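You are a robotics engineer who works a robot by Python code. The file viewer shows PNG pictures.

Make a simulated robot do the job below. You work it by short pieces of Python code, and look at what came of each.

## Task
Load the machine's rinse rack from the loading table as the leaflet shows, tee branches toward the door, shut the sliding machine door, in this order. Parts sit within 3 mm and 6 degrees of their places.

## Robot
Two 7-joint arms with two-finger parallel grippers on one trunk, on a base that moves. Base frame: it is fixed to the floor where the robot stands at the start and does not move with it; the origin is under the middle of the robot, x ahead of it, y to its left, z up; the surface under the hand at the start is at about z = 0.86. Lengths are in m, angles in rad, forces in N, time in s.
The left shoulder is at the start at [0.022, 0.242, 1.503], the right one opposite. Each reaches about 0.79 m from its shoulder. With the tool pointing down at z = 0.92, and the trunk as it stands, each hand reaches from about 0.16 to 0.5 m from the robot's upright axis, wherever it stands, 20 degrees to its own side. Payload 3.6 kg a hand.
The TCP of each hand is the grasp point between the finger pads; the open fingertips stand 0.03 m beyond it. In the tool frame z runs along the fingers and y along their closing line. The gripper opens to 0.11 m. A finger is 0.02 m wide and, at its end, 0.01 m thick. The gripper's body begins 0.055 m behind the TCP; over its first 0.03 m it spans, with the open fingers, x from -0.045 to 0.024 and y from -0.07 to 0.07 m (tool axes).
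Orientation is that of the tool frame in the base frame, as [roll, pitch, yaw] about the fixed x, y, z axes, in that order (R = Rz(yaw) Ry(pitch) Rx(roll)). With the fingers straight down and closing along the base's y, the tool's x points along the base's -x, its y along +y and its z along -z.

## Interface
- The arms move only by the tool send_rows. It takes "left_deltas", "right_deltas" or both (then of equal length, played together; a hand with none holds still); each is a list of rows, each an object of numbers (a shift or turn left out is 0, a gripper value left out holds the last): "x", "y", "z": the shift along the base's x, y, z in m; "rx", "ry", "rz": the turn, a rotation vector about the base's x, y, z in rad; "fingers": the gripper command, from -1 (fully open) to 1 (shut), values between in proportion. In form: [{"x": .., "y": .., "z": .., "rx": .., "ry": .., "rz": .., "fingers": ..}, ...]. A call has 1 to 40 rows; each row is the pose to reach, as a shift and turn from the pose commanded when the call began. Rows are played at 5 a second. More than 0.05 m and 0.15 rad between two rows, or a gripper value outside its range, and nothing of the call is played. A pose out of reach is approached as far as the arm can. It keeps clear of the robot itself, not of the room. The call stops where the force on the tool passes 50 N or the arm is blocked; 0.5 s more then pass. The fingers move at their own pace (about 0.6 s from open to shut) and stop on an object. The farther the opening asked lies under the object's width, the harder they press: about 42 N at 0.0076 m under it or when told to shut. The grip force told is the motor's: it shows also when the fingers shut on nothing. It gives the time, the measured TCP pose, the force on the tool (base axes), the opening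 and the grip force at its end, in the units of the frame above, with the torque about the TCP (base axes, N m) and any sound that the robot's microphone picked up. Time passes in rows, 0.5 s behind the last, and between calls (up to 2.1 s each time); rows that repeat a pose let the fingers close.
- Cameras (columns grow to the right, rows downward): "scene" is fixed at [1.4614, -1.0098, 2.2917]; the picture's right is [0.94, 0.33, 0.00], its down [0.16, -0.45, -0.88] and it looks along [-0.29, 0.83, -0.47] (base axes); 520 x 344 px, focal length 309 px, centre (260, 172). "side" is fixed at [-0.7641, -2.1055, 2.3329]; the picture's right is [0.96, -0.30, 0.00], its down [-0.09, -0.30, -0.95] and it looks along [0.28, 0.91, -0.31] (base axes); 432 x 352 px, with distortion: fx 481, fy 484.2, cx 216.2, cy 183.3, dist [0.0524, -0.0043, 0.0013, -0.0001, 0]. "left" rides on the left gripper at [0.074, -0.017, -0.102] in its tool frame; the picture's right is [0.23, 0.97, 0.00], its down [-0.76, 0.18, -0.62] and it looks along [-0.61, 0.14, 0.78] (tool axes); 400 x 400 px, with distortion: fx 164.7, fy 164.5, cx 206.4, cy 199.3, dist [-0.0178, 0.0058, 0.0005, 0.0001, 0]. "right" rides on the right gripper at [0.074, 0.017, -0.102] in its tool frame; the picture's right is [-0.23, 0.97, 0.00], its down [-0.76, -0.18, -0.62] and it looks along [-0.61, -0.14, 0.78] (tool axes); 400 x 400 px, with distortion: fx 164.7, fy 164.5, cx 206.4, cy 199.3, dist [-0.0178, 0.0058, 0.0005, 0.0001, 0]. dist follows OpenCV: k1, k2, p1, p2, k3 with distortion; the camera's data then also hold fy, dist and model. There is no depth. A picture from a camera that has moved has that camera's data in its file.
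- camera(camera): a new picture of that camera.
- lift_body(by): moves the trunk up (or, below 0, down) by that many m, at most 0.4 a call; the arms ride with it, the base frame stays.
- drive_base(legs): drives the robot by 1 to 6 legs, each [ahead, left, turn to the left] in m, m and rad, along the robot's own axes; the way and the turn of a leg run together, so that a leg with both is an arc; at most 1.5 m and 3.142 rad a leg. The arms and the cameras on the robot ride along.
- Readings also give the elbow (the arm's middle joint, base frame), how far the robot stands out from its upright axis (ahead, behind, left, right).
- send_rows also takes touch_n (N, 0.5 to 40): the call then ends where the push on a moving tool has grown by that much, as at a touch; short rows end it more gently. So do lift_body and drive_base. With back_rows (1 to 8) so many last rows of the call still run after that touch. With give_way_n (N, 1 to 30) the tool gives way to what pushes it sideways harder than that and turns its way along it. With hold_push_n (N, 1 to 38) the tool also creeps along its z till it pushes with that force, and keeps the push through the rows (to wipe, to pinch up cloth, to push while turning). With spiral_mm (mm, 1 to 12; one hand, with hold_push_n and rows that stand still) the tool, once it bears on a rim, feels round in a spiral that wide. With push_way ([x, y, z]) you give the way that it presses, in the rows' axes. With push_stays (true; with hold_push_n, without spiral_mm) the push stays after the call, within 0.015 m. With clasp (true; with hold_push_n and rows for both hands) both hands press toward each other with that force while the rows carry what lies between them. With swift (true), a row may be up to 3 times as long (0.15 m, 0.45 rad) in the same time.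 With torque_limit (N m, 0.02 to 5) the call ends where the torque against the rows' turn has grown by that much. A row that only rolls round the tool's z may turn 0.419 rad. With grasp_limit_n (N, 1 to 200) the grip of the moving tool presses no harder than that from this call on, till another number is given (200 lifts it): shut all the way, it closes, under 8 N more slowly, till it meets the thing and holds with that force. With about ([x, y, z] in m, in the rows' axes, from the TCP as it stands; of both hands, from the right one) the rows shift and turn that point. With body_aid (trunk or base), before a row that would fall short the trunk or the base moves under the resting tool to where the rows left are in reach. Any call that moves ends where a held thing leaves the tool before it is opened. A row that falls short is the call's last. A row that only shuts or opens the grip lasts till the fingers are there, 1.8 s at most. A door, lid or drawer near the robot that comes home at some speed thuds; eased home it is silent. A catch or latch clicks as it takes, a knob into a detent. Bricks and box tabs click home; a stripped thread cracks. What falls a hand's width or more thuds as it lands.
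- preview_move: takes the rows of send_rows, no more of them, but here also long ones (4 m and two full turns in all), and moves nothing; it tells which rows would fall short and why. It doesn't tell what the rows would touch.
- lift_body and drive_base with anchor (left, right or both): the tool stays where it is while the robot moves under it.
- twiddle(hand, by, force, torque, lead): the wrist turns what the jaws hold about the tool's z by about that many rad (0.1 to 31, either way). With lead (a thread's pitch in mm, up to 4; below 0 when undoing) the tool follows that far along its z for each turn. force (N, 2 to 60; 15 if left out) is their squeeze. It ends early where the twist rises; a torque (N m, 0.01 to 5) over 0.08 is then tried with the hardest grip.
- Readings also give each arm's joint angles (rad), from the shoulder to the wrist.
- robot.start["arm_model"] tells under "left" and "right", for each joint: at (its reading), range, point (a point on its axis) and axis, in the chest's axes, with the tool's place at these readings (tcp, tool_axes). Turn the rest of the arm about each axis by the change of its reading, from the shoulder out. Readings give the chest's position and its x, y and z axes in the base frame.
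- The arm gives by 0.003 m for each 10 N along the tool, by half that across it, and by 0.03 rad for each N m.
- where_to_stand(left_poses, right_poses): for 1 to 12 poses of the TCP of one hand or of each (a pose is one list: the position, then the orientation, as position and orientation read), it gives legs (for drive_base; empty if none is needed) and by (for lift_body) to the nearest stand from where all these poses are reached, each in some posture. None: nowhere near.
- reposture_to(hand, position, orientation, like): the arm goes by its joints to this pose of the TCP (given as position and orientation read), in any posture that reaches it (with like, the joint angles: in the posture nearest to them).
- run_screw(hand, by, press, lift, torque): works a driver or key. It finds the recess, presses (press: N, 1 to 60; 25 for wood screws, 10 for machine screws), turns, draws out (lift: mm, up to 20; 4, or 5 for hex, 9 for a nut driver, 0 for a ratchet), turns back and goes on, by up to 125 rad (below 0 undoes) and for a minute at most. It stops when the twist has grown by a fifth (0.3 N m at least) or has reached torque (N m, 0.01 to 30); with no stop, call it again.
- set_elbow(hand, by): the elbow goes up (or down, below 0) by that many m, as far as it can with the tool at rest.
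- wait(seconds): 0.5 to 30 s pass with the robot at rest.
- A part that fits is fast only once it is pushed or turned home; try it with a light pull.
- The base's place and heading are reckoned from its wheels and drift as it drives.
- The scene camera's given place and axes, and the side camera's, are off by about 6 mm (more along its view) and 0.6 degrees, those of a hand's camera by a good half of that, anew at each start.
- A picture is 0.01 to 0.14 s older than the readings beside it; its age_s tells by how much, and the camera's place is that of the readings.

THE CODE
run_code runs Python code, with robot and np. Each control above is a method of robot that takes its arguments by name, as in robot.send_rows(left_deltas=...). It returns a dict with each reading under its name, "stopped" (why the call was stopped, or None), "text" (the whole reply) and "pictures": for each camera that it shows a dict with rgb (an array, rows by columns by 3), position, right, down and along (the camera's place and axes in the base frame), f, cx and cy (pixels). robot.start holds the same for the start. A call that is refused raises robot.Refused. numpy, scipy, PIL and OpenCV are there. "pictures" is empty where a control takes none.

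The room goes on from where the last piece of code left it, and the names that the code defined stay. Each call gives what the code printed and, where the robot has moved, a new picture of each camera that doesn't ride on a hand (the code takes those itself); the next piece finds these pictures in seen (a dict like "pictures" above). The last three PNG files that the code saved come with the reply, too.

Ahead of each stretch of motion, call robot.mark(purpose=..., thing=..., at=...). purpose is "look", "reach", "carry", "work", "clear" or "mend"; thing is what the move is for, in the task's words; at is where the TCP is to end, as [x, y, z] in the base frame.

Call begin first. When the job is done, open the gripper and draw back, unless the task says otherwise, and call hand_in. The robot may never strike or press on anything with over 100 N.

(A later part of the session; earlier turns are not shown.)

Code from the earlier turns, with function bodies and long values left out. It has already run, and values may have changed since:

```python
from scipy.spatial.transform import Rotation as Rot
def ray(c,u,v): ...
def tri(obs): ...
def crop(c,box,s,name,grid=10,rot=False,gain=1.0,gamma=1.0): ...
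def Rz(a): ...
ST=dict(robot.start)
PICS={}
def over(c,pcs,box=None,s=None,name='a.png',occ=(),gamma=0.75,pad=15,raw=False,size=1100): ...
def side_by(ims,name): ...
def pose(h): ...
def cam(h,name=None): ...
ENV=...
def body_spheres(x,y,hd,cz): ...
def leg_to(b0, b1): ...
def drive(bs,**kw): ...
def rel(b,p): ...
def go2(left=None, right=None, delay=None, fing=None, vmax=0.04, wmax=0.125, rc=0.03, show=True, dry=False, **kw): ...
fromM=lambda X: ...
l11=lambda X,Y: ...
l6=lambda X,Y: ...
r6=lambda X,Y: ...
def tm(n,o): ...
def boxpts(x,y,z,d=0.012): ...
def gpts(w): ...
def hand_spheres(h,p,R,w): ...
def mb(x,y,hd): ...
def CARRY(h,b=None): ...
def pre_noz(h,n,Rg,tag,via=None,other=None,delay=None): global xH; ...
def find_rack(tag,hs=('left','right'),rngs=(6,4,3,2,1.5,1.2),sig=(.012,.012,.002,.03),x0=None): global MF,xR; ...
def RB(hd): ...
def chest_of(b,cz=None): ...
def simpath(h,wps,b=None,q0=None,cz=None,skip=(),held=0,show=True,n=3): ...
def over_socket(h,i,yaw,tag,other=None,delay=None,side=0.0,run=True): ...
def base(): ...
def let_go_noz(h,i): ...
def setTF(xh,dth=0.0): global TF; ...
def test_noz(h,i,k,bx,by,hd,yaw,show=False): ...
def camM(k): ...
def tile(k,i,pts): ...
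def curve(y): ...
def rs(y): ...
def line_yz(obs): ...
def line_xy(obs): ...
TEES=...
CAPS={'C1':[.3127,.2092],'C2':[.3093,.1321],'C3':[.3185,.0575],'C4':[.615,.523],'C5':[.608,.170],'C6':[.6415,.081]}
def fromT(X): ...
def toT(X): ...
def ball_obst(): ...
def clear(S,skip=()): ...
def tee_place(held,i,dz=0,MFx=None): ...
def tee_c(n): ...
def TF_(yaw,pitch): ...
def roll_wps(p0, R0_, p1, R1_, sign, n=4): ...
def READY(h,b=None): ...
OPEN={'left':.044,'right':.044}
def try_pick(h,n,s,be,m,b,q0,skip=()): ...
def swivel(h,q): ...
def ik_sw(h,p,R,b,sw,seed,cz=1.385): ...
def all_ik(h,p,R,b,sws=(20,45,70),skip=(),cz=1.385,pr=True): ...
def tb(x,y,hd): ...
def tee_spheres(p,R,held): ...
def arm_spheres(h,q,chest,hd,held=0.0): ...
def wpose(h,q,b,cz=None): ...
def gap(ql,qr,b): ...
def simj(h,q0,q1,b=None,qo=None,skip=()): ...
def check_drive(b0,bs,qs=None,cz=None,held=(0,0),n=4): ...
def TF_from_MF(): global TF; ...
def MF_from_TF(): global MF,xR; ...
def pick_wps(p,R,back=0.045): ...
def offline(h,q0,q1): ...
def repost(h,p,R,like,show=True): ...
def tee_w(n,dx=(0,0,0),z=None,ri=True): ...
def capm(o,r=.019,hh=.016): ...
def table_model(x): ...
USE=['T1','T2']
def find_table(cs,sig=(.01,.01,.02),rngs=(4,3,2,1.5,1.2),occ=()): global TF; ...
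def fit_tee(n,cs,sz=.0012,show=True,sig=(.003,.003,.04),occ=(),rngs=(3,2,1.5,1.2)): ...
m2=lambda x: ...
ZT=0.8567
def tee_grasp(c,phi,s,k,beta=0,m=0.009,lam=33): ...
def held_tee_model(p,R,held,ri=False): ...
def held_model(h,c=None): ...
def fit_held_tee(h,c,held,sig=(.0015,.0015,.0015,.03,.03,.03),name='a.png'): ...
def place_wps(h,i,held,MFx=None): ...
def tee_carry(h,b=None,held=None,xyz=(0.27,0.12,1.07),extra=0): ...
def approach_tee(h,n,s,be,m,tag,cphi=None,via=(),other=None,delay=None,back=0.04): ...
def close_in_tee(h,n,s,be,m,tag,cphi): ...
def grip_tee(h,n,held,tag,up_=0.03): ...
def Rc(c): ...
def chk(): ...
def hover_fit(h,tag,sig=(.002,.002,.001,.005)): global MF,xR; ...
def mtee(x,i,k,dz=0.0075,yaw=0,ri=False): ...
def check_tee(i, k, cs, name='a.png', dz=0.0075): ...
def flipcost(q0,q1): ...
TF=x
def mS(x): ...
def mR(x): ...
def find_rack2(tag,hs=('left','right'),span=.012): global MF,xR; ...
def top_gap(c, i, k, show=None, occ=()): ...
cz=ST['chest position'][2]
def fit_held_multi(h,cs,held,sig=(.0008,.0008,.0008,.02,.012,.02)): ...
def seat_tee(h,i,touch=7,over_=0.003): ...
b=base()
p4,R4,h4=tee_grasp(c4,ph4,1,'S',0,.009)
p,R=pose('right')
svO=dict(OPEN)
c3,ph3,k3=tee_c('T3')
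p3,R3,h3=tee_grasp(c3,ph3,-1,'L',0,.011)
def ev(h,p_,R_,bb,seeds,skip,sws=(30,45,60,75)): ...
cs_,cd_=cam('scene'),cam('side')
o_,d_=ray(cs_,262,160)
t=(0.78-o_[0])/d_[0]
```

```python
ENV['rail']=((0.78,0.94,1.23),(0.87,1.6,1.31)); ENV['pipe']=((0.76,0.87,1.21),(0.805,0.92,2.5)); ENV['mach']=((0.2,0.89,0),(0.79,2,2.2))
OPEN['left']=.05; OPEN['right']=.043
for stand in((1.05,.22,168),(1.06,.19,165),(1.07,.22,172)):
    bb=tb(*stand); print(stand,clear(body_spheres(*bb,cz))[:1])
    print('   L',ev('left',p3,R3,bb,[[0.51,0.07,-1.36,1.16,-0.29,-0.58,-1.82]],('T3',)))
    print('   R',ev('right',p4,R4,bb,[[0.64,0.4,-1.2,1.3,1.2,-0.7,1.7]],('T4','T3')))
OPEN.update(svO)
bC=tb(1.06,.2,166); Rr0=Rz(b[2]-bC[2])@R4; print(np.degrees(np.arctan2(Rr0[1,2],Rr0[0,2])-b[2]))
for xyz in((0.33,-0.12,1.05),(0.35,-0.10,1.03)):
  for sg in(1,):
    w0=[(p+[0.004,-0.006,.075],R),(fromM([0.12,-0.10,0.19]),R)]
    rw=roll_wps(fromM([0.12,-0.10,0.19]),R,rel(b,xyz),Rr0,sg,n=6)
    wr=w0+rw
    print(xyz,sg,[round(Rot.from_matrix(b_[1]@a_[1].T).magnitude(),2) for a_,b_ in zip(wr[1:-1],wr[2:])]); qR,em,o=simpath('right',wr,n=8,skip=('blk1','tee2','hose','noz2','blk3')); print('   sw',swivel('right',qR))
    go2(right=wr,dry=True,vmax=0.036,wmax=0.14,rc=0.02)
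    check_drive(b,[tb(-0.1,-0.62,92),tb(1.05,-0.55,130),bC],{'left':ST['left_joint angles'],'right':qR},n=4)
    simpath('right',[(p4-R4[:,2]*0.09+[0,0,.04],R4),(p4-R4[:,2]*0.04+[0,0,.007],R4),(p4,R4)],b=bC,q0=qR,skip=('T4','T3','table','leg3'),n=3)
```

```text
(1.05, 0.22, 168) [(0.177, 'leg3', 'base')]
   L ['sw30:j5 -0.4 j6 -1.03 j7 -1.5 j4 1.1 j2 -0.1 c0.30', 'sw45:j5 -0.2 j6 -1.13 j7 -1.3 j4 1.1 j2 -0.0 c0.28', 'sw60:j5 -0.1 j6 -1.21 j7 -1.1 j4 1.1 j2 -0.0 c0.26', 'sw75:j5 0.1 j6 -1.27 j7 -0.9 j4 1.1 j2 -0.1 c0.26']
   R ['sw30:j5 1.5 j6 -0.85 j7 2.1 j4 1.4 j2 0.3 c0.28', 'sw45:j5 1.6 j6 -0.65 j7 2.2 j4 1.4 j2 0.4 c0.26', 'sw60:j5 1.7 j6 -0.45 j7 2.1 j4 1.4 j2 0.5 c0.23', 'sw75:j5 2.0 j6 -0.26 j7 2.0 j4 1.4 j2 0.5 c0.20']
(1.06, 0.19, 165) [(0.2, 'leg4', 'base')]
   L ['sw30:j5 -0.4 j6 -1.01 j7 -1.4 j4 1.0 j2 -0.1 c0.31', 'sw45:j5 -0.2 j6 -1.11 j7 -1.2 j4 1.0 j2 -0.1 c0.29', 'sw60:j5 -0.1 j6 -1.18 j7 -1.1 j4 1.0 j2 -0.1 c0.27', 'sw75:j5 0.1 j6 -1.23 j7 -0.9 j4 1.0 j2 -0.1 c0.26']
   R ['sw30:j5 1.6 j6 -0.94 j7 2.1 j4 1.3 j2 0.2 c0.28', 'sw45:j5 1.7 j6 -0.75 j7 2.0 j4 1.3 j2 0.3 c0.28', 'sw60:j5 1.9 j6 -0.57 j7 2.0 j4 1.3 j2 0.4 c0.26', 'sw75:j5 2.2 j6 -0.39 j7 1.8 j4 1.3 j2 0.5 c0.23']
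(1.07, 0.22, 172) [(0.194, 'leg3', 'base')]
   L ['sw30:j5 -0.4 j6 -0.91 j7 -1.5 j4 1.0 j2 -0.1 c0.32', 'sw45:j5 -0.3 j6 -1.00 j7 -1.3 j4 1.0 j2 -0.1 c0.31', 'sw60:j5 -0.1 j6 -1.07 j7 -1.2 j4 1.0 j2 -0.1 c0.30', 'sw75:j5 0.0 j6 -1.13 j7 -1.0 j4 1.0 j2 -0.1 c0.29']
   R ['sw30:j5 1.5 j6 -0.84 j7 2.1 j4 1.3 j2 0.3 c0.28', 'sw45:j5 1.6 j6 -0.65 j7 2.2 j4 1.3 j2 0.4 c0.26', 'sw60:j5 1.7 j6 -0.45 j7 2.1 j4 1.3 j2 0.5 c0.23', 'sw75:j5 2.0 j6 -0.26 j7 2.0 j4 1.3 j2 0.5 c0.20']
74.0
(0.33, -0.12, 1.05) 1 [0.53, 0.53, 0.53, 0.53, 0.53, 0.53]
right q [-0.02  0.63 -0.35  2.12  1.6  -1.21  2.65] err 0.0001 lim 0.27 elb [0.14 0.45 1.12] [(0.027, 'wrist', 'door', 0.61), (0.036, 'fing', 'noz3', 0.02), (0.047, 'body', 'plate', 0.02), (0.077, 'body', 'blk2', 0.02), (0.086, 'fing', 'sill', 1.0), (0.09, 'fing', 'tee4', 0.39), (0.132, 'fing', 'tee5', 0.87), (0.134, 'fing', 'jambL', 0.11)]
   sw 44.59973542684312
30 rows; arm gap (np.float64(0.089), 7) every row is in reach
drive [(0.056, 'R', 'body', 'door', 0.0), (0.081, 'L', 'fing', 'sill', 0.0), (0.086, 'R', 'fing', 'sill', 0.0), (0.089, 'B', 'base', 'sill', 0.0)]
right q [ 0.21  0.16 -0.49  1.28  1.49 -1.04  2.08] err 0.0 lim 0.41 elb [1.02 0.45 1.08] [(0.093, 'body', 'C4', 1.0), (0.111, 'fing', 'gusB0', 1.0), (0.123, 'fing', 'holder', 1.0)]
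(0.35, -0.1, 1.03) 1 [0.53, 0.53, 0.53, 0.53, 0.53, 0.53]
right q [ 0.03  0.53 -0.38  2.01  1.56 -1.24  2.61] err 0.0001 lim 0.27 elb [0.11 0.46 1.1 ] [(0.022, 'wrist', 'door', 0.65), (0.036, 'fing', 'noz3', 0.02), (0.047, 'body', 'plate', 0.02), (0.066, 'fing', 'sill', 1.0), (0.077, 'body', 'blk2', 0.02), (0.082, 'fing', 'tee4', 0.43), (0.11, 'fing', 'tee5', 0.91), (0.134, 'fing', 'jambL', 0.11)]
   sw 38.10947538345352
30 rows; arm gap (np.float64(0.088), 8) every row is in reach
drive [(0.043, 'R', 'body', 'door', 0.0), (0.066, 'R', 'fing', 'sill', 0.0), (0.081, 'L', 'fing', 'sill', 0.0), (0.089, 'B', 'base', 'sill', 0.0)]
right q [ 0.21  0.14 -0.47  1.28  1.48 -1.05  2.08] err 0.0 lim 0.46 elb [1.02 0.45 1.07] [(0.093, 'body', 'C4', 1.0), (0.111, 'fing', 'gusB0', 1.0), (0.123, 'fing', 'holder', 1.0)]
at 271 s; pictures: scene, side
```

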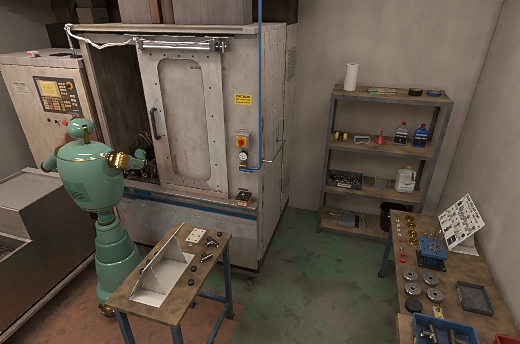

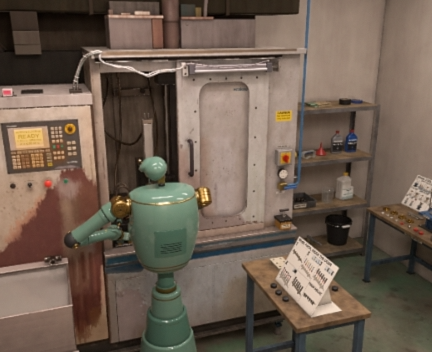

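```python
rw=roll_wps(fromM([0.12,-0.10,0.19]),R,rel(b,(0.30,-0.10,1.05)),Rr0,1,n=6)
ps=[fromM([0.15,-0.16,0.185]),fromM([0.19,-0.205,0.175]),fromM([0.22,-0.225,0.16]),fromM([0.25,-0.235,0.145]),fromM([0.27,-0.24,0.135]),rel(b,(0.30,-0.10,1.05))]
wr=w0+[(a_,r_[1]) for a_,r_ in zip(ps,rw)]
qR,em,o=simpath('right',wr,n=5,skip=('blk1','tee2','hose','noz2','blk3')); go2(right=wr,dry=True,vmax=0.036,wmax=0.14,rc=0.02)
assert em<0.002 and o[0][0]>0.03
go2(right=wr,vmax=0.036,wmax=0.14,rc=0.02)
st=[tb(-0.1,-0.62,92),tb(1.05,-0.55,130),bC]
check_drive(base(),st,{h:ST[h+'_joint angles'] for h in('left','right')},n=8)
```

```text
right q [-0.11  0.59 -0.35  2.22  1.49 -1.22  2.7 ] err 0.0001 lim 0.25 elb [0.13 0.43 1.11] [(0.036, 'fing', 'noz3', 0.02), (0.043, 'fore', 'door', 0.09), (0.047, 'body', 'plate', 0.02), (0.077, 'body', 'blk2', 0.02), (0.091, 'fing', 'sill', 1.0)]
30 rows; arm gap (np.float64(0.072), 8) every row is in reach
t 277.6 stopped: None base [-0.2843, 0.4046, 1.562] chest z 1.3786 out [0.381, 0.317, 0.577, 0.486]
  left [-0.4483  0.7461  1.0468] [ 3.139 -0.992  0.904] F [0.0, -0.4, -0.2] open 0.0441 0.1 q [ 0.05  1.06 -0.82  2.33  0.23 -0.67 -2.23] elb [-0.78  0.46  1.21]
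  right [-0.1765  0.7112  1.0494] [-3.138 -0.998  2.846] F [-0.3, -0.3, -0.1] open 0.0392 0.1 q [-0.11  0.61 -0.36  2.21  1.49 -1.18  2.68] elb [0.13 0.42 1.12]
  >> right joints allow a turn about the tool's z of: [0.349, -5.76]
drive [(0.081, 'L', 'fing', 'sill', 0.0), (0.089, 'B', 'base', 'sill', 0.0), (0.089, 'R', 'fing', 'sill', 0.0), (0.09, 'R', 'body', 'door', 0.0), (0.093, 'L', 'body', 'cab', 0.0), (0.102, 'L', 'fing', 'jambL', 0.0), (0.122, 'R', 'upper', 'gusA4', 0.5), (0.139, 'B', 'base', 'leg4', 2.5)]
at 278 s; pictures: scene, side
```

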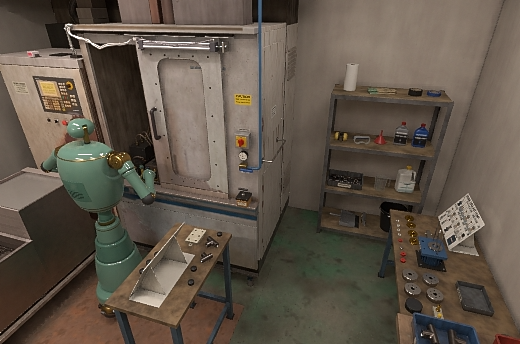

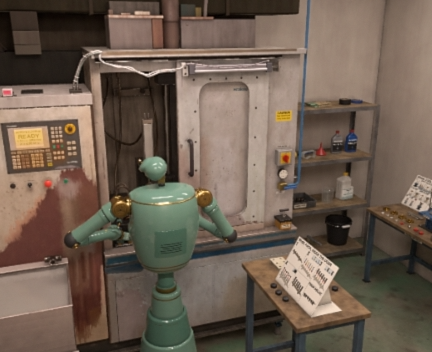

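```python
robot.mark(purpose='reach',thing='large tee',at=list(p3))
r=drive(st)
cl,cr=cam('left','tCl'),cam('right','tCr')
USE[:]=['T3','T4']
mt=lambda x:table_model(x)+sum([capm(Rz(x[2])@np.r_[v,ZT]+np.r_[x[:2],0]) for v in CAPS.values()],[])
side_by([over(c_,mt(TF),name=None,size=750,gamma=.7) for c_ in (cl,cr)],'a.png'); side_by([crop(c_,(0,0,400,400),1.9,None,gamma=.7) for c_ in(cl,cr)],'b.png')
```

```text
t 294.8 stopped: None base [1.0089, 0.1817, 2.886] chest z 1.3758 out [0.381, 0.296, 0.578, 0.485]
  left [0.6385 0.1017 1.0451] [ 3.138 -0.995  2.226] F [0.2, -0.2, -0.5] open 0.0441 0.1 q [ 0.05  1.06 -0.82  2.33  0.23 -0.67 -2.22] elb [ 0.83 -0.29  1.2 ]
  right [0.7378 0.3574 1.0476] [ 3.14  -0.997 -2.106] F [0.2, -0.2, 1.0] open 0.0392 0.1 q [-0.11  0.61 -0.36  2.21  1.49 -1.18  2.68] elb [1.09 0.58 1.11]
  >> cut short: leg 2
at 295 s; pictures: scene, side, a.png, b.png
```

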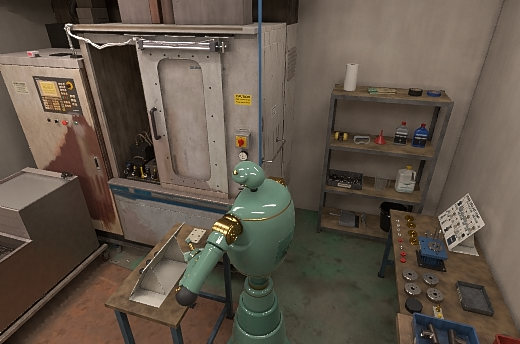

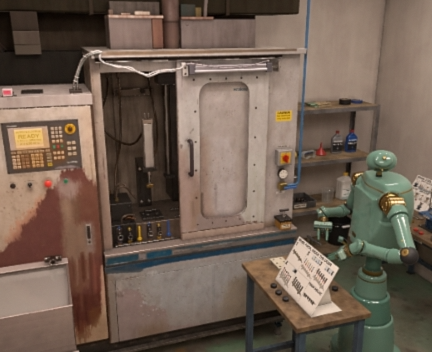

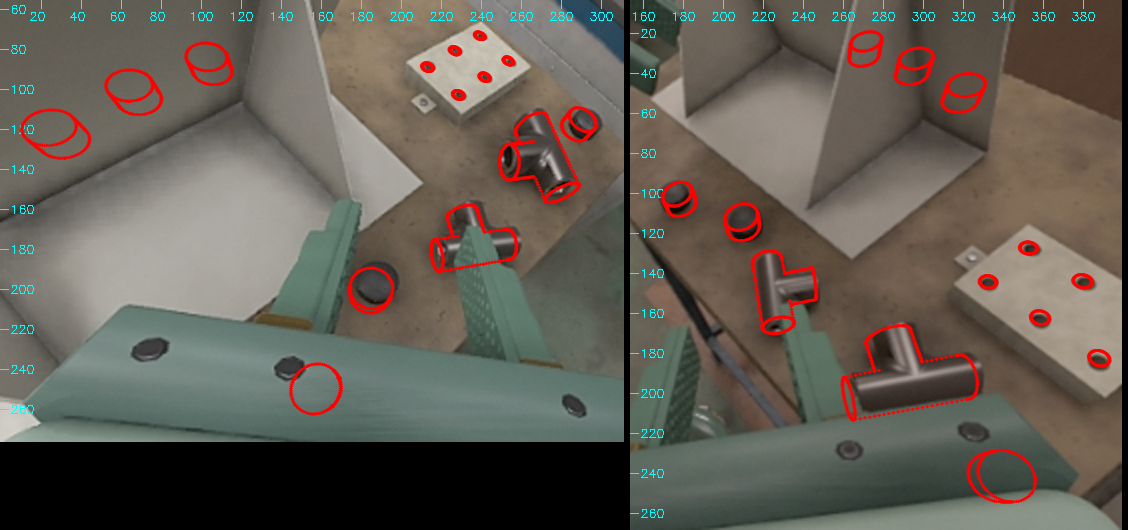

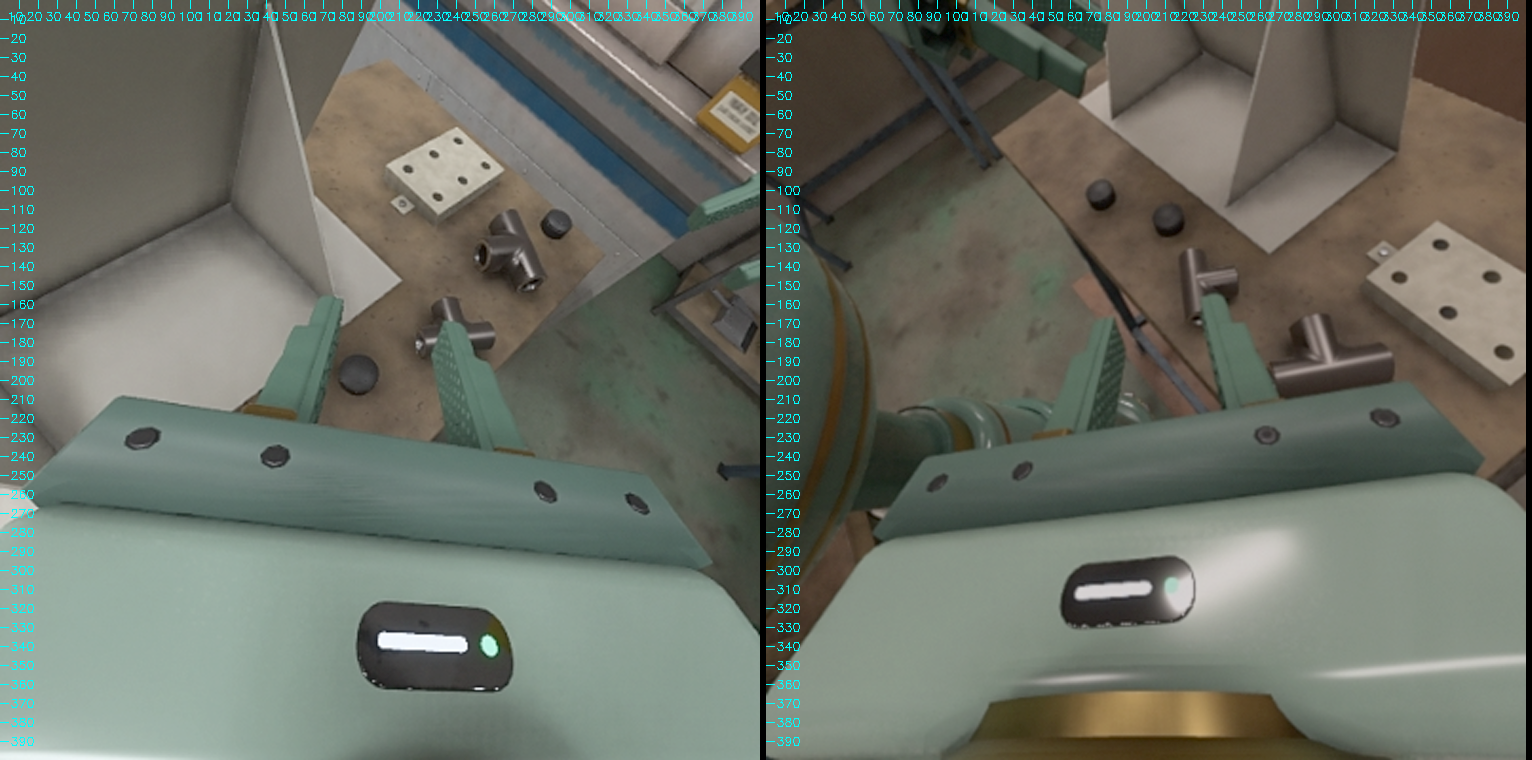

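```python
print(r['text']); print(bC,base(),[np.round(leg_to(a_,b_),3) for a_,b_ in zip([b]+st[:-1],st)])
USE[:]=[]; find_table([cl,cr]); print(toT(np.r_[base()[:2],0]))
cp3=fit_tee('T3',[cl,cr],show=False,rngs=(4,3,2,1.5,1.2),sig=(.004,.004,.06)); cp4=fit_tee('T4',[cl,cr],show=False,rngs=(4,3,2,1.5,1.2),sig=(.004,.004,.06))
USE[:]=['T3','T4']; side_by([over(c_,table_model(TF),name=None,size=750,gamma=.7) for c_ in (cl,cr)],'a.png'); print(TEES)
```

```text
clock: 294.8
left_position: [0.6385, 0.1017, 1.0451]
left_orientation: [3.138, -0.995, 2.226]
left_ft_force: [0.2, -0.2, -0.5]
left_moment: [0.01, 0.03, -0.02]
left_opening: 0.0441
left_grip_force: 0.1
left_joint angles: [0.047, 1.065, -0.815, 2.33, 0.229, -0.67, -2.225]
left_elbow: [0.8262, -0.29, 1.2047]
right_position: [0.7378, 0.3574, 1.0476]
right_orientation: [3.14, -0.997, -2.106]
right_ft_force: [0.2, -0.2, 1.0]
right_moment: [0.03, -0.01, -0.01]
right_opening: 0.0392
right_grip_force: 0.1
right_joint angles: [-0.108, 0.611, -0.365, 2.208, 1.494, -1.185, 2.681]
right_elbow: [1.0885, 0.585, 1.1124]
trunk travel left (down, up): [-0.489, 0.274]
robot x, y, heading: [1.0089, 0.1817, 2.886]
stands out: [0.381, 0.296, 0.578, 0.485]
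chest position: [0.9969, 0.1845, 1.3758]
chest axes: [[-0.9667, 0.254, -0.0308], [-0.2541, -0.9672, -0.0007], [-0.03, 0.0071, 0.9995]]
cut short: leg 2
[1.0535 0.1528 2.8712] [1.0017 0.1832 2.8847] [array([-1.051, -0.153,  0.018]), array([-0.353, -1.119,  0.663]), array([ 0.395, -0.652,  0.628])]
fit n,med px [(216, 0.26), (144, 0.26)]
table [-0.0178 -0.0068 -0.0465] moved [ -6.4575  12.7564 -20.4659]
[1.0096 0.2372 0.    ]
fit n,med px [(92, 0.54), (31, 0.18)]
T3 [ 0.625   0.3882 -2.1009  0.8574] moved mm [ 1.5454 -2.6638] deg 0.29109100805461047 sd [0.2865 0.4851 8.7734 0.3779]
fit n,med px [(64, 0.31), (69, 0.26)]
T4 [0.6416 0.2439 2.555  0.8567] moved mm [3.3713 7.9517] deg -0.9486062769125266 sd [0.2127 0.2521 6.7951 0.3256]
{'T3': [np.float64(0.6236675070273147), np.float64(0.42441085953137037), np.float64(-2.054408020839807), 'L'], 'T4': [np.float64(0.6469983595168365), np.float64(0.281099742128137), np.float64(2.6014375751542858), 'S']}
at 295 s; pictures: a.png
```

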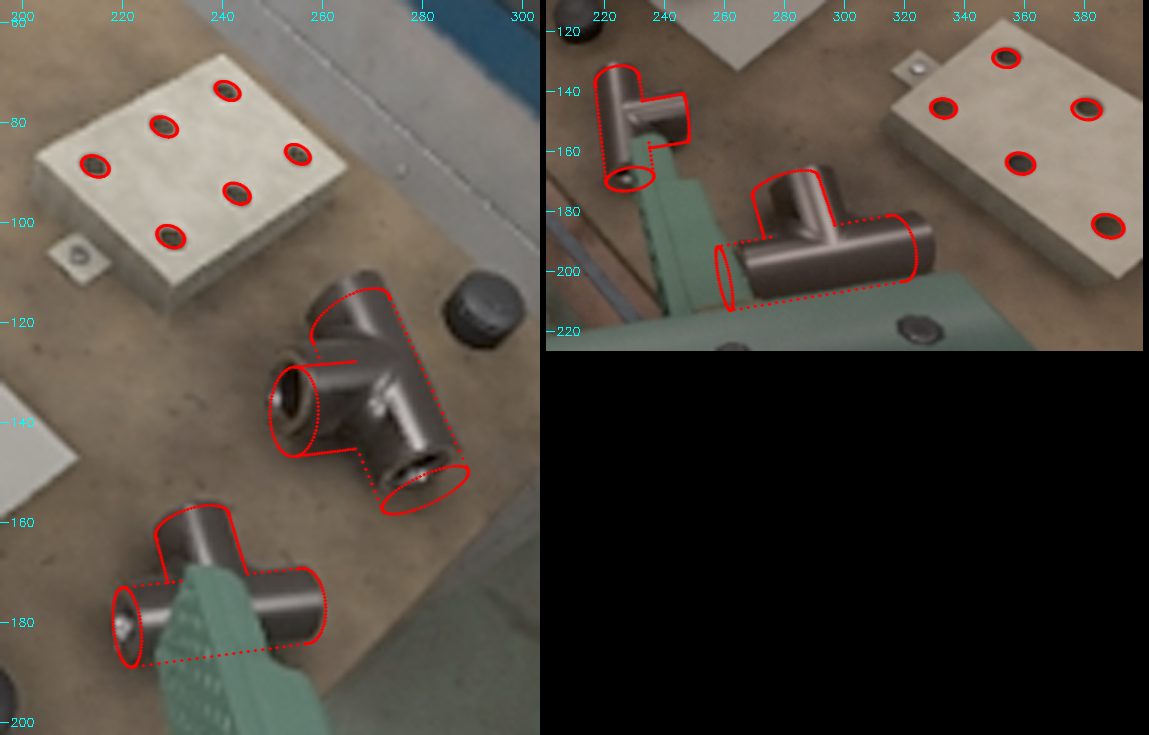

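```python
a_=TEES['T3'][2]-np.pi/2; TEES['T3'][0]+=0.009*np.cos(a_); TEES['T3'][1]+=0.009*np.sin(a_)
cp3=fit_tee('T3',[cl,cr],rngs=(3,2,1.5,1.2),sig=(.004,.004,.06)); print(TEES)
b=base(); c3,ph3,k3=tee_c('T3'); p3,R3,h3=tee_grasp(c3,ph3,-1,'L',0,.010); c4,ph4,k4=tee_c('T4'); p4,R4,h4=tee_grasp(c4,ph4,1,'S',0,.009)
pl_,Rl_=pose('left'); pr_,Rr_=pose('right')
via=[(p3-R3[:,2]*0.10+[0,0,.05],R3)]; wl=via+[(p3-R3[:,2]*0.04+[0,0,.007],R3)]
simpath('left',wl+[(p3,R3)],skip=('T3','table','leg3'),n=4)
for xyz in((0.33,-0.25,1.08),(0.34,-0.28,1.08),(0.32,-0.31,1.06)):
    wr=[(rel(b,xyz),Rr_)]; print(xyz); simpath('right',wr,n=3)
    go2(left=wl+[(p3,R3)],right=wr,dry=True,vmax=0.034,wmax=0.14,rc=0.02)
```

```text
fit n,med px [(128, 0.33), (34, 0.19)]
T3 [ 0.6172  0.3925 -2.1006  0.8576] moved mm [ 0.0551 -0.2183] deg 0.016175689757340794 sd [0.2461 0.3246 5.8323 0.2844]
{'T3': [np.float64(0.6157647798062926), np.float64(0.4283802087484359), np.float64(-2.05412570179476), 'L'], 'T4': [np.float64(0.6469983595168365), np.float64(0.281099742128137), np.float64(2.6014375751542858), 'S']}
left q [ 0.12 -0.09 -1.01  1.29 -0.62 -0.93 -1.71] err 0.0 lim 0.18 elb [0.89 0.02 1.07] [(0.027, 'body', 'T4', 1.0), (0.099, 'fing', 'holder', 1.0), (0.103, 'fing', 'gusB2', 0.07), (0.118, 'fing', 'leaf8', 0.07)]
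(0.33, -0.25, 1.08)
right q [-0.2   0.94 -0.02  2.05  2.1  -1.24  2.37] err 0.0 lim 0.31 elb [1.12 0.66 1.19] [(0.066, 'wrist', 'sw', 1.0), (0.123, 'wrist', 'pipe', 1.0), (0.126, 'wrist', 'door', 1.0)]
14 rows; arm gap (np.float64(0.12), 9) left hand would fall short: row 6, 7, 8, 9, 10 (row 6: the arm would meet the robot's body; short by 0.009 m and 0.017 rad; another posture of the arm reaches the last pose; with body_aid the robot looks for a place from which the rows are in reach)
(0.34, -0.28, 1.08)
right q [-0.2   0.97  0.02  1.96  2.2  -1.29  2.3 ] err 0.0 lim 0.31 elb [1.11 0.67 1.19] [(0.038, 'wrist', 'sw', 1.0), (0.092, 'wrist', 'pipe', 1.0), (0.094, 'wrist', 'door', 1.0)]
14 rows; arm gap (np.float64(0.149), 9) left hand would fall short: row 6, 7, 8, 9, 10 (row 6: the arm would meet the robot's body; short by 0.009 m and 0.017 rad; another posture of the arm reaches the last pose; with body_aid the robot looks for a place from which the rows are in reach)
(0.32, -0.31, 1.06)
right q [-0.33  0.98  0.11  1.91  2.28 -1.31  2.16] err 0.0 lim 0.31 elb [1.14 0.67 1.2 ] [(0.042, 'wrist', 'sw', 1.0), (0.076, 'wrist', 'pipe', 1.0), (0.077, 'wrist', 'door', 1.0)]
14 rows; arm gap (np.float64(0.164), 9) left hand would fall short: row 6, 7, 8, 9, 10 (row 6: the arm would meet the robot's body; short by 0.009 m and 0.017 rad; another posture of the arm reaches the last pose; with body_aid the robot looks for a place from which the rows are in reach)
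at 295 s; pictures: scene, side, a.png
```

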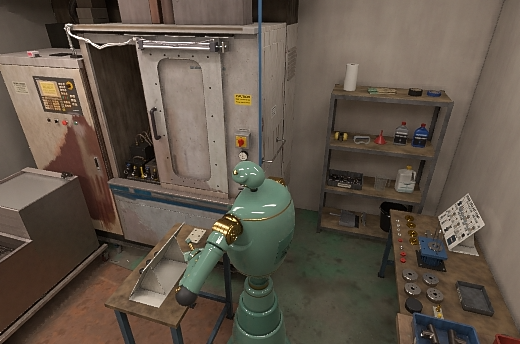

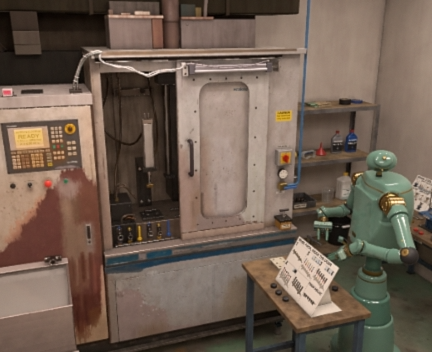

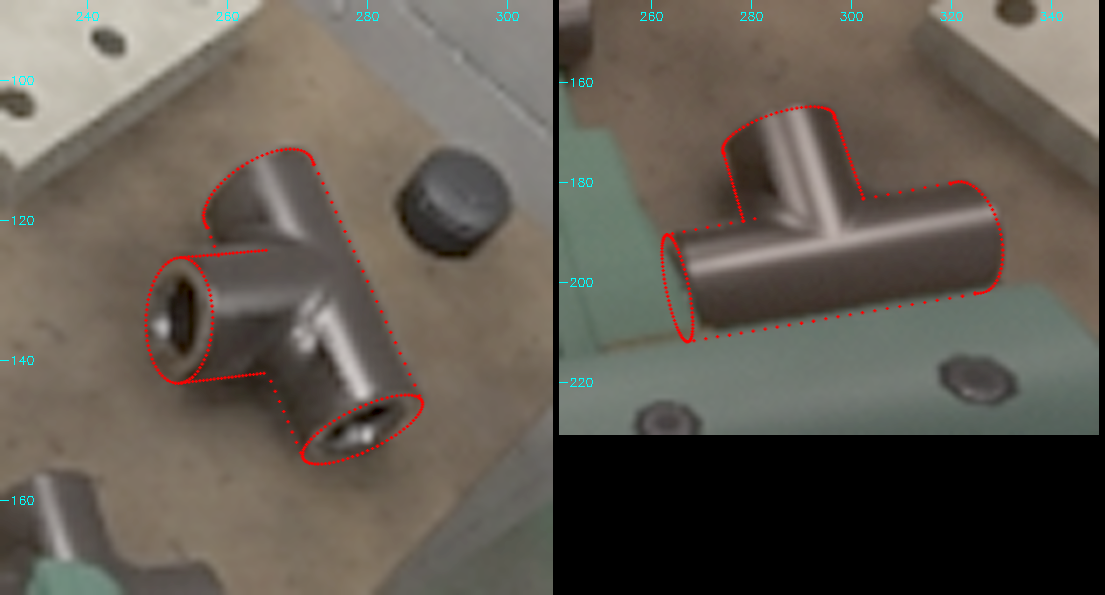

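```python
wr=[(rel(b,(0.30,-0.23,1.07)),Rr_)]; simpath('right',wr,n=3)
for back,up_ in((0.05,0.06),(0.035,0.05),(0.02,0.08)):
    via=[(p3-R3[:,2]*back+[0,0,up_],R3)]; wl=via+[(p3-R3[:,2]*0.035+[0,0,.007],R3)]
    simpath('left',wl+[(p3,R3)],skip=('T3','table','leg3'),n=3)
    go2(left=wl+[(p3,R3)],right=wr,dry=True,vmax=0.034,wmax=0.14,rc=0.02)
```

```text
right q [-0.32  0.92  0.    2.15  2.   -1.17  2.37] err 0.0 lim 0.3 elb [1.14 0.65 1.18] [(0.101, 'wrist', 'sw', 1.0), (0.141, 'fing', 'T3', 0.17), (0.153, 'wrist', 'pipe', 1.0)]
left q [ 0.12 -0.09 -1.01  1.29 -0.62 -0.93 -1.72] err 0.0 lim 0.19 elb [0.89 0.02 1.07] [(0.027, 'body', 'T4', 1.0), (0.096, 'fing', 'gusB2', 0.14), (0.099, 'fing', 'holder', 1.0)]
13 rows; arm gap (np.float64(0.083), 8) every row is in reach
left q [ 0.11 -0.1  -0.99  1.29 -0.64 -0.91 -1.73] err 0.0 lim 0.2 elb [0.89 0.02 1.07] [(0.027, 'body', 'T4', 1.0), (0.093, 'fing', 'gusB2', 0.14), (0.099, 'fing', 'holder', 1.0)]
13 rows; arm gap (np.float64(0.088), 9) every row is in reach
left q [ 0.13 -0.08 -1.02  1.29 -0.61 -0.94 -1.7 ] err 0.0 lim 0.19 elb [0.88 0.02 1.07] [(0.027, 'body', 'T4', 1.0), (0.092, 'fing', 'gusB2', 0.13), (0.099, 'fing', 'holder', 1.0)]
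13 rows; arm gap (np.float64(0.076), 8) every row is in reach
at 295 s; pictures: scene, side
```

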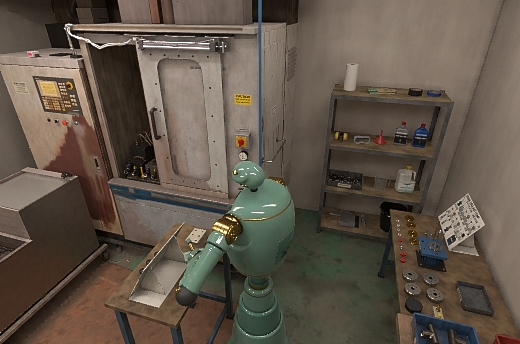

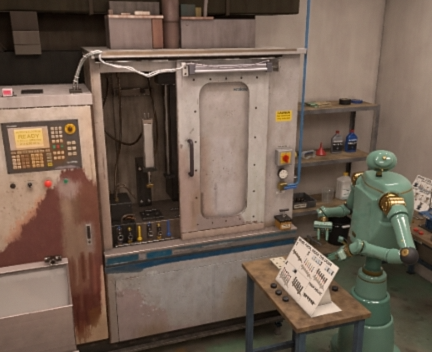

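```python
via=[(p3-R3[:,2]*0.045+[0,0,0.055],R3)]
cp=approach_tee('left','T3',-1,0,.010,'tC1',via=via,other=wr,back=0.035)
```

```text
left q [ 0.12 -0.09 -1.    1.29 -0.63 -0.92 -1.72] err 0.0 lim 0.19 elb [0.89 0.02 1.07] [(0.027, 'body', 'T4', 1.0), (0.095, 'fing', 'gusB2', 0.14), (0.099, 'fing', 'holder', 1.0)]
t 298.2 stopped: None base [1.009, 0.1815, 2.886] chest z 1.3762 out [0.391, 0.296, 0.304, 0.567]
  left [0.688  0.3533 0.9204] [-3.14  -0.995  2.609] F [-0.4, 0.0, 0.0] open 0.049 0.1 q [ 0.05 -0.04 -1.03  1.49 -0.56 -1.04 -1.77] elb [ 0.9  -0.    1.07]
  right [0.7685 0.4851 1.0739] [-3.141 -0.999 -2.109] F [-0.2, -0.2, 0.3] open 0.0392 0.0 q [-0.32  0.92  0.01  2.15  2.   -1.17  2.37] elb [1.14 0.65 1.18]
  >> left joints allow a turn about the tool's z of: [2.793, 0.0] | right joints allow a turn about the tool's z of: [1.047, -6.109]
fit n,med px [(100, 0.22)]
T3 [ 0.6163  0.395  -2.108   0.8575] moved mm [-0.9658  2.4622] deg -0.4233105882448183 sd [0.3053 0.2073 2.8951 0.3597]
at 298 s; pictures: scene, side, a.png
```

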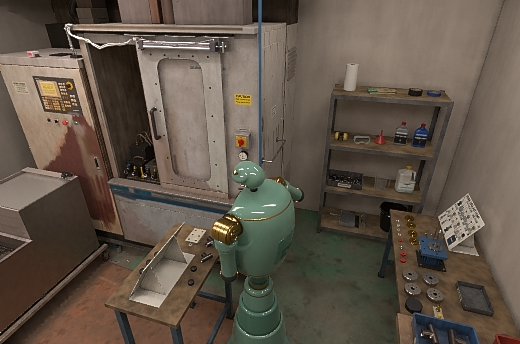

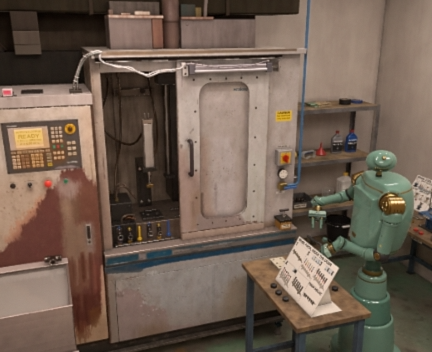

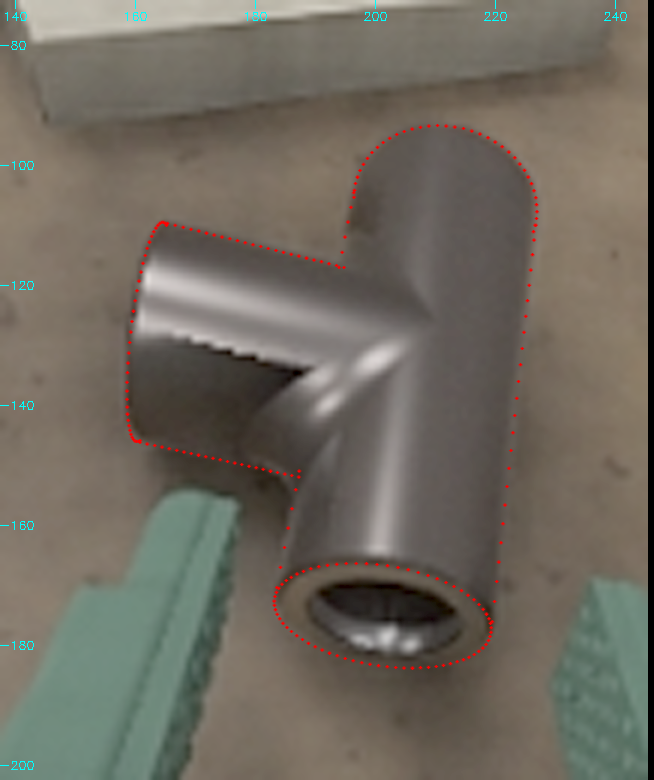

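```python
cp=(cp[0]-[0,0,0.0004],cp[1],cp[2])
held=close_in_tee('left','T3',-1,0,.010,'tC2',cp)
```

```text
t 300.6 stopped: None base [1.009, 0.1814, 2.886] chest z 1.3768 out [0.421, 0.296, 0.302, 0.567]
  left [0.6618 0.3693 0.8925] [-3.14  -0.994  2.6  ] F [-0.2, 0.0, 0.6] open 0.049 0.0 q [ 0.19 -0.06 -1.1   1.28 -0.56 -0.98 -1.64] elb [0.87 0.02 1.07]
  right [0.7687 0.4852 1.0738] [-3.141 -0.999 -2.109] F [-0.5, 0.0, 0.1] open 0.0392 0.0 q [-0.32  0.92  0.01  2.15  2.   -1.17  2.37] elb [1.14 0.65 1.18]
  >> left joints allow a turn about the tool's z of: [2.618, 0.0]
fit n,med px [(96, 0.18)]
T3 [ 0.6162  0.3957 -2.1124  0.8562] moved mm [-0.1185  0.7752] deg -0.25385102075787297 sd [0.2044 0.1488 2.5335 0.2577]
tee in tool [0.0151 0.0003 0.0538] planned [0.0163 0.     0.0528]
at 301 s; pictures: scene, side, a.png
```

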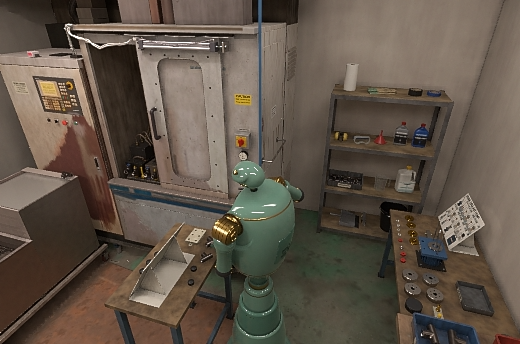

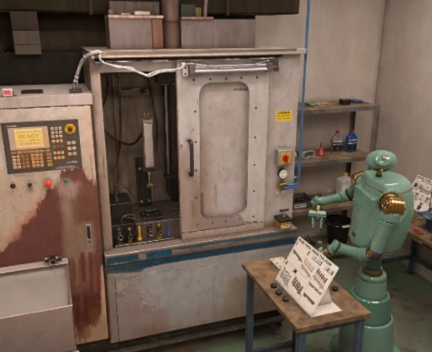

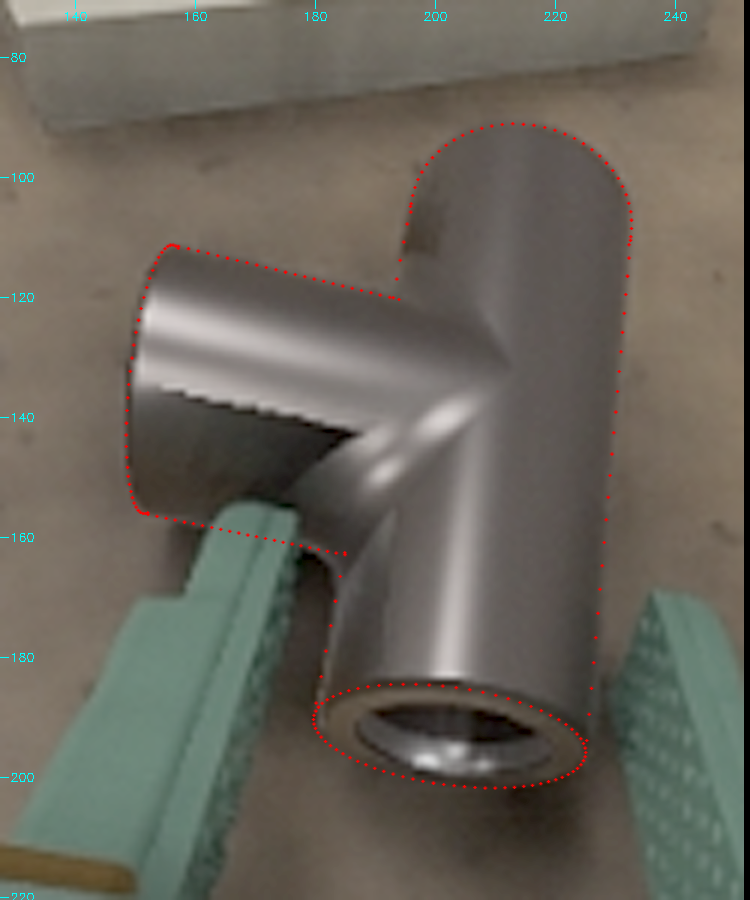

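```python
held3=(held[0]*[1,0,1],*held[1:]); grip_tee('left','T3',held3,'tC3')
b=base(); p,R=pose('left')
pcl,Rcl=tee_carry('left',xyz=(0.29,0.15,1.06),extra=18); rv=Rot.from_matrix(Rcl@R.T).as_rotvec(); print(np.linalg.norm(rv))
wl=[(p+Rz(b[2])@[-0.01,0.04,0.07],Rot.from_rotvec(rv*0.13).as_matrix()@R),(pcl,Rcl)]
simpath('left',wl,n=5)
c4,ph4,k4=tee_c('T4'); p4,R4,h4=tee_grasp(c4,ph4,1,'S',0,.009)
via=[(p4-R4[:,2]*0.08+[0,0,.05],R4)]; wr=via+[(p4-R4[:,2]*0.035+[0,0,.007],R4)]
simpath('right',wr+[(p4,R4)],skip=('T4','table','leg3'),n=4)
for dl in(8,12): go2(left=wl,right=wr+[(p4,R4)],delay={'right':dl},dry=True,vmax=0.034,wmax=0.14,rc=0.02)
```

```text
grip 0.0371 42.2 [0.7, -0.7, -0.2]
fit n,med px [(116, 0.2)]
in hand shift mm [ 0.121  -0.0631  0.451 ] turn deg [0.14 0.64 0.25] sd [0.25 0.27 0.27]
t 302.8 stopped: None base [1.009, 0.1815, 2.886] chest z 1.3768 out [0.419, 0.296, 0.303, 0.567]
  left [0.661  0.3671 0.9219] [ 3.141 -0.991  2.604] F [0.0, 0.2, -5.5] open 0.0368 42.4 q [ 0.17 -0.04 -1.08  1.42 -0.46 -1.06 -1.74] elb [0.87 0.01 1.07]
  right [0.7684 0.4853 1.0738] [-3.141 -0.999 -2.109] F [-0.1, 0.2, -0.5] open 0.0392 0.0 q [-0.32  0.92  0.01  2.15  2.   -1.17  2.37] elb [1.14 0.65 1.18]
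  >> left joints allow a turn about the tool's z of: [2.618, -0.175]
[-0.1, -0.24, 0.02]
fit n,med px [(112, 0.31)]
in hand shift mm [ 0.032   0.1459 -0.2963] turn deg [ 0.62 -0.03  0.72] sd [0.31 0.27 0.35]
2.4356662668842284
left q [-0.06  0.07  0.16  2.17  2.11 -2.54 -0.18] err 0.0 lim 0.03 elb [ 0.91 -0.07  1.06] [(0.041, 'heldtee', 'T4', 0.48), (0.044, 'heldtee', 'table', 0.03), (0.05, 'heldtee', 'holder', 0.03), (0.087, 'heldtee', 'gusB0', 0.55), (0.088, 'heldtee', 'leg3', 0.03)]
right q [ 0.01  0.22 -0.52  1.53  1.34 -0.93  2.2 ] err 0.0 lim 0.36 elb [1.03 0.48 1.07] [(0.092, 'body', 'C4', 1.0), (0.113, 'wrist', 'sw', 0.08), (0.12, 'fing', 'gusB0', 1.0), (0.124, 'fing', 'holder', 1.0)]
20 rows; arm gap (np.float64(0.085), 15) every row is in reach
23 rows; arm gap (np.float64(0.091), 0) every row is in reach
at 303 s; pictures: scene, side, a.png
```

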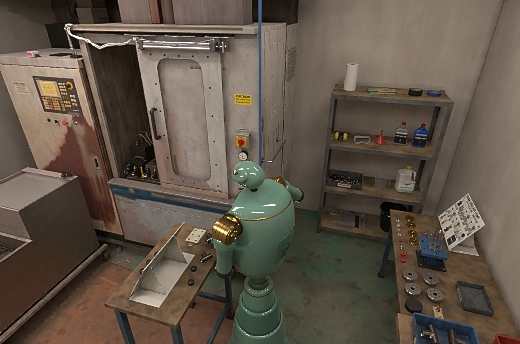

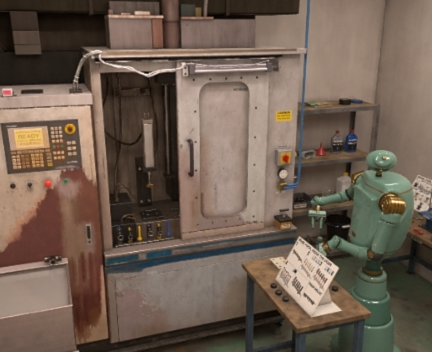

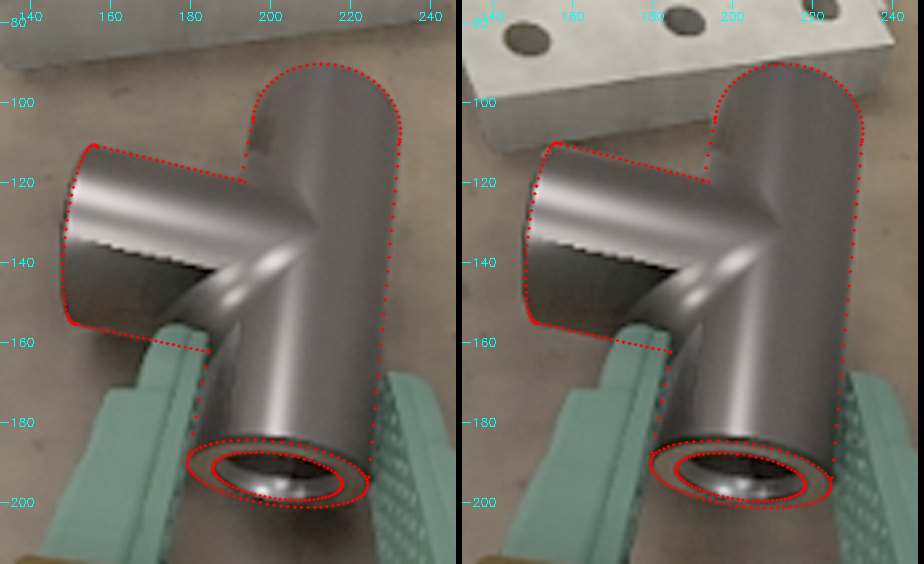

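```python
wl[0]=(wl[0][0]+[0,0,0.012],wl[0][1])
cp=approach_tee('right','T4',1,0,.009,'tC4',via=via,other=wl,delay={'right':11},back=0.035)
```

```text
right q [ 0.01  0.22 -0.52  1.53  1.34 -0.93  2.2 ] err 0.0 lim 0.36 elb [1.03 0.48 1.07] [(0.092, 'body', 'C4', 1.0), (0.113, 'wrist', 'sw', 0.08), (0.12, 'fing', 'gusB0', 1.0)]
t 308.0 stopped: None base [1.009, 0.1814, 2.886] chest z 1.3758 out [0.386, 0.296, 0.36, 0.389]
  left [0.682  0.1132 1.0613] [-3.136  0.899 -1.806] F [-0.6, 0.4, -4.9] open 0.0368 41.9 q [-0.08  0.2   0.08  2.16  2.01 -2.3  -0.3 ] elb [ 0.9  -0.11  1.07]
  right [0.6845 0.307  0.9109] [ 3.141 -1.    -2.151] F [-0.6, -0.3, 0.7] open 0.0432 0.0 q [-0.02  0.29 -0.49  1.66  1.37 -0.98  2.26] elb [1.05 0.5  1.07]
  >> left joints allow a turn about the tool's z of: [2.967, -3.491] | right joints allow a turn about the tool's z of: [0.698, -6.283]
fit n,med px [(81, 0.33)]
T4 [0.6423 0.2459 2.5597 0.8572] moved mm [0.6912 1.935 ] deg 0.2698878518443162 sd [0.2808 0.404  5.276  0.5475]
at 308 s; pictures: scene, side, a.png
```

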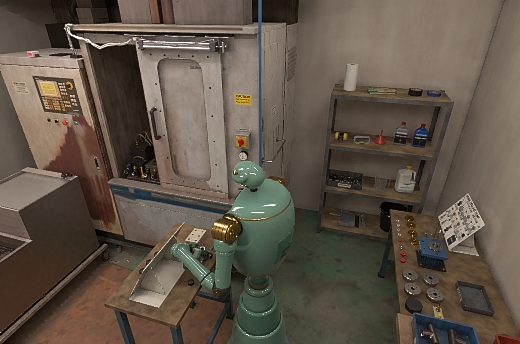

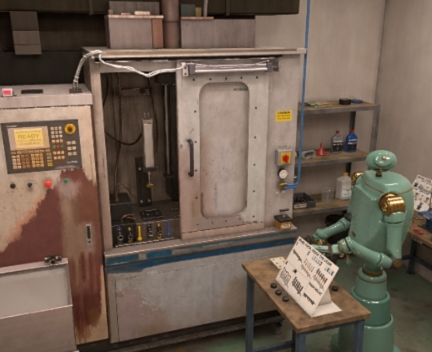

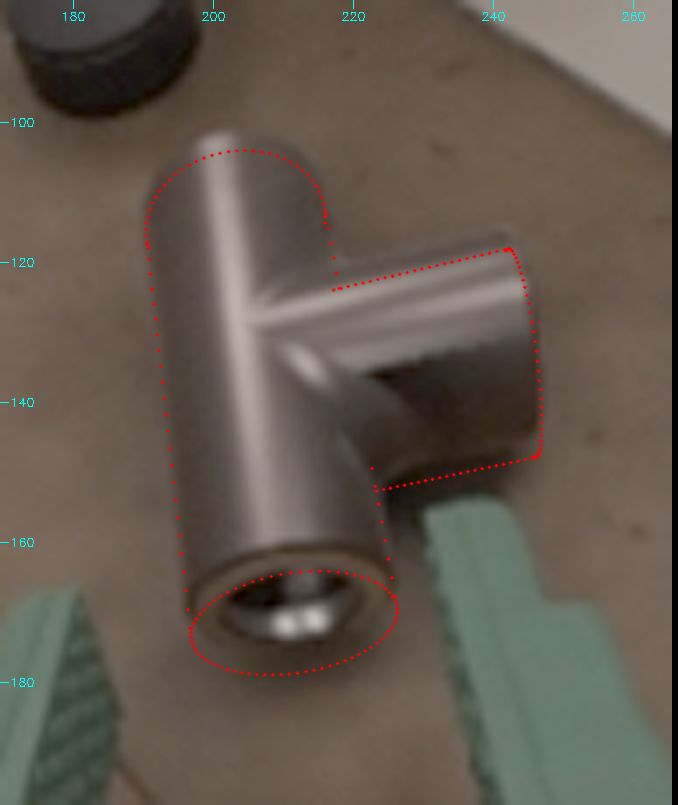

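```python
a_=TEES['T4'][2]+np.pi/2; TEES['T4'][0]+=0.003*np.cos(a_); TEES['T4'][1]+=0.003*np.sin(a_)
cp=fit_tee('T4',[PICS['tC4']],rngs=(2,1.5,1.2),occ=held_model('left'))
```

```text
fit n,med px [(92, 0.3)]
T4 [0.6409 0.2441 2.5581 0.8581] moved mm [0.232  0.7272] deg -0.09083139991698949 sd [0.2243 0.3676 4.0551 0.5186]
at 308 s; pictures: a.png
```

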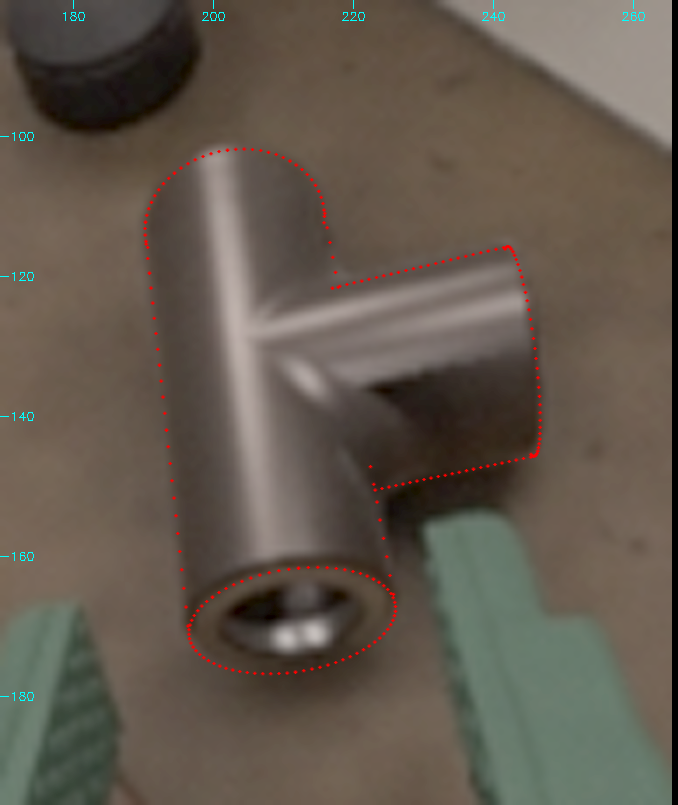

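```python
u_=np.array([np.cos(cp[1]+np.pi/2),np.sin(cp[1]+np.pi/2),0])
cp=(cp[0]-[0,0,0.0009]+u_*0.0008,cp[1],cp[2])
held=close_in_tee('right','T4',1,0,.009,'tC5',cp)
```

```text
t 310.0 stopped: None base [1.009, 0.1815, 2.886] chest z 1.3758 out [0.396, 0.296, 0.36, 0.362]
  left [0.682  0.1131 1.0613] [-3.136  0.899 -1.806] F [0.4, 0.8, -6.0] open 0.0368 41.8 q [-0.08  0.2   0.08  2.16  2.01 -2.3  -0.3 ] elb [ 0.9  -0.11  1.07]
  right [0.6678 0.2826 0.8904] [-3.132 -0.993 -2.168] F [0.2, 0.2, -0.4] open 0.0432 0.1 q [ 0.02  0.21 -0.52  1.53  1.33 -0.94  2.21] elb [1.03 0.48 1.07]
  >> right joints allow a turn about the tool's z of: [0.873, -6.283]
fit n,med px [(71, 0.34)]
T4 [0.642  0.2445 2.5519 0.8578] moved mm [1.1081 0.4288] deg -0.3559604076406586 sd [0.231  0.3482 5.6733 0.4871]
tee in tool [ 0.0107 -0.0001  0.0488] planned [ 0.0136 -0.      0.0506]
at 310 s; pictures: scene, side, a.png
```

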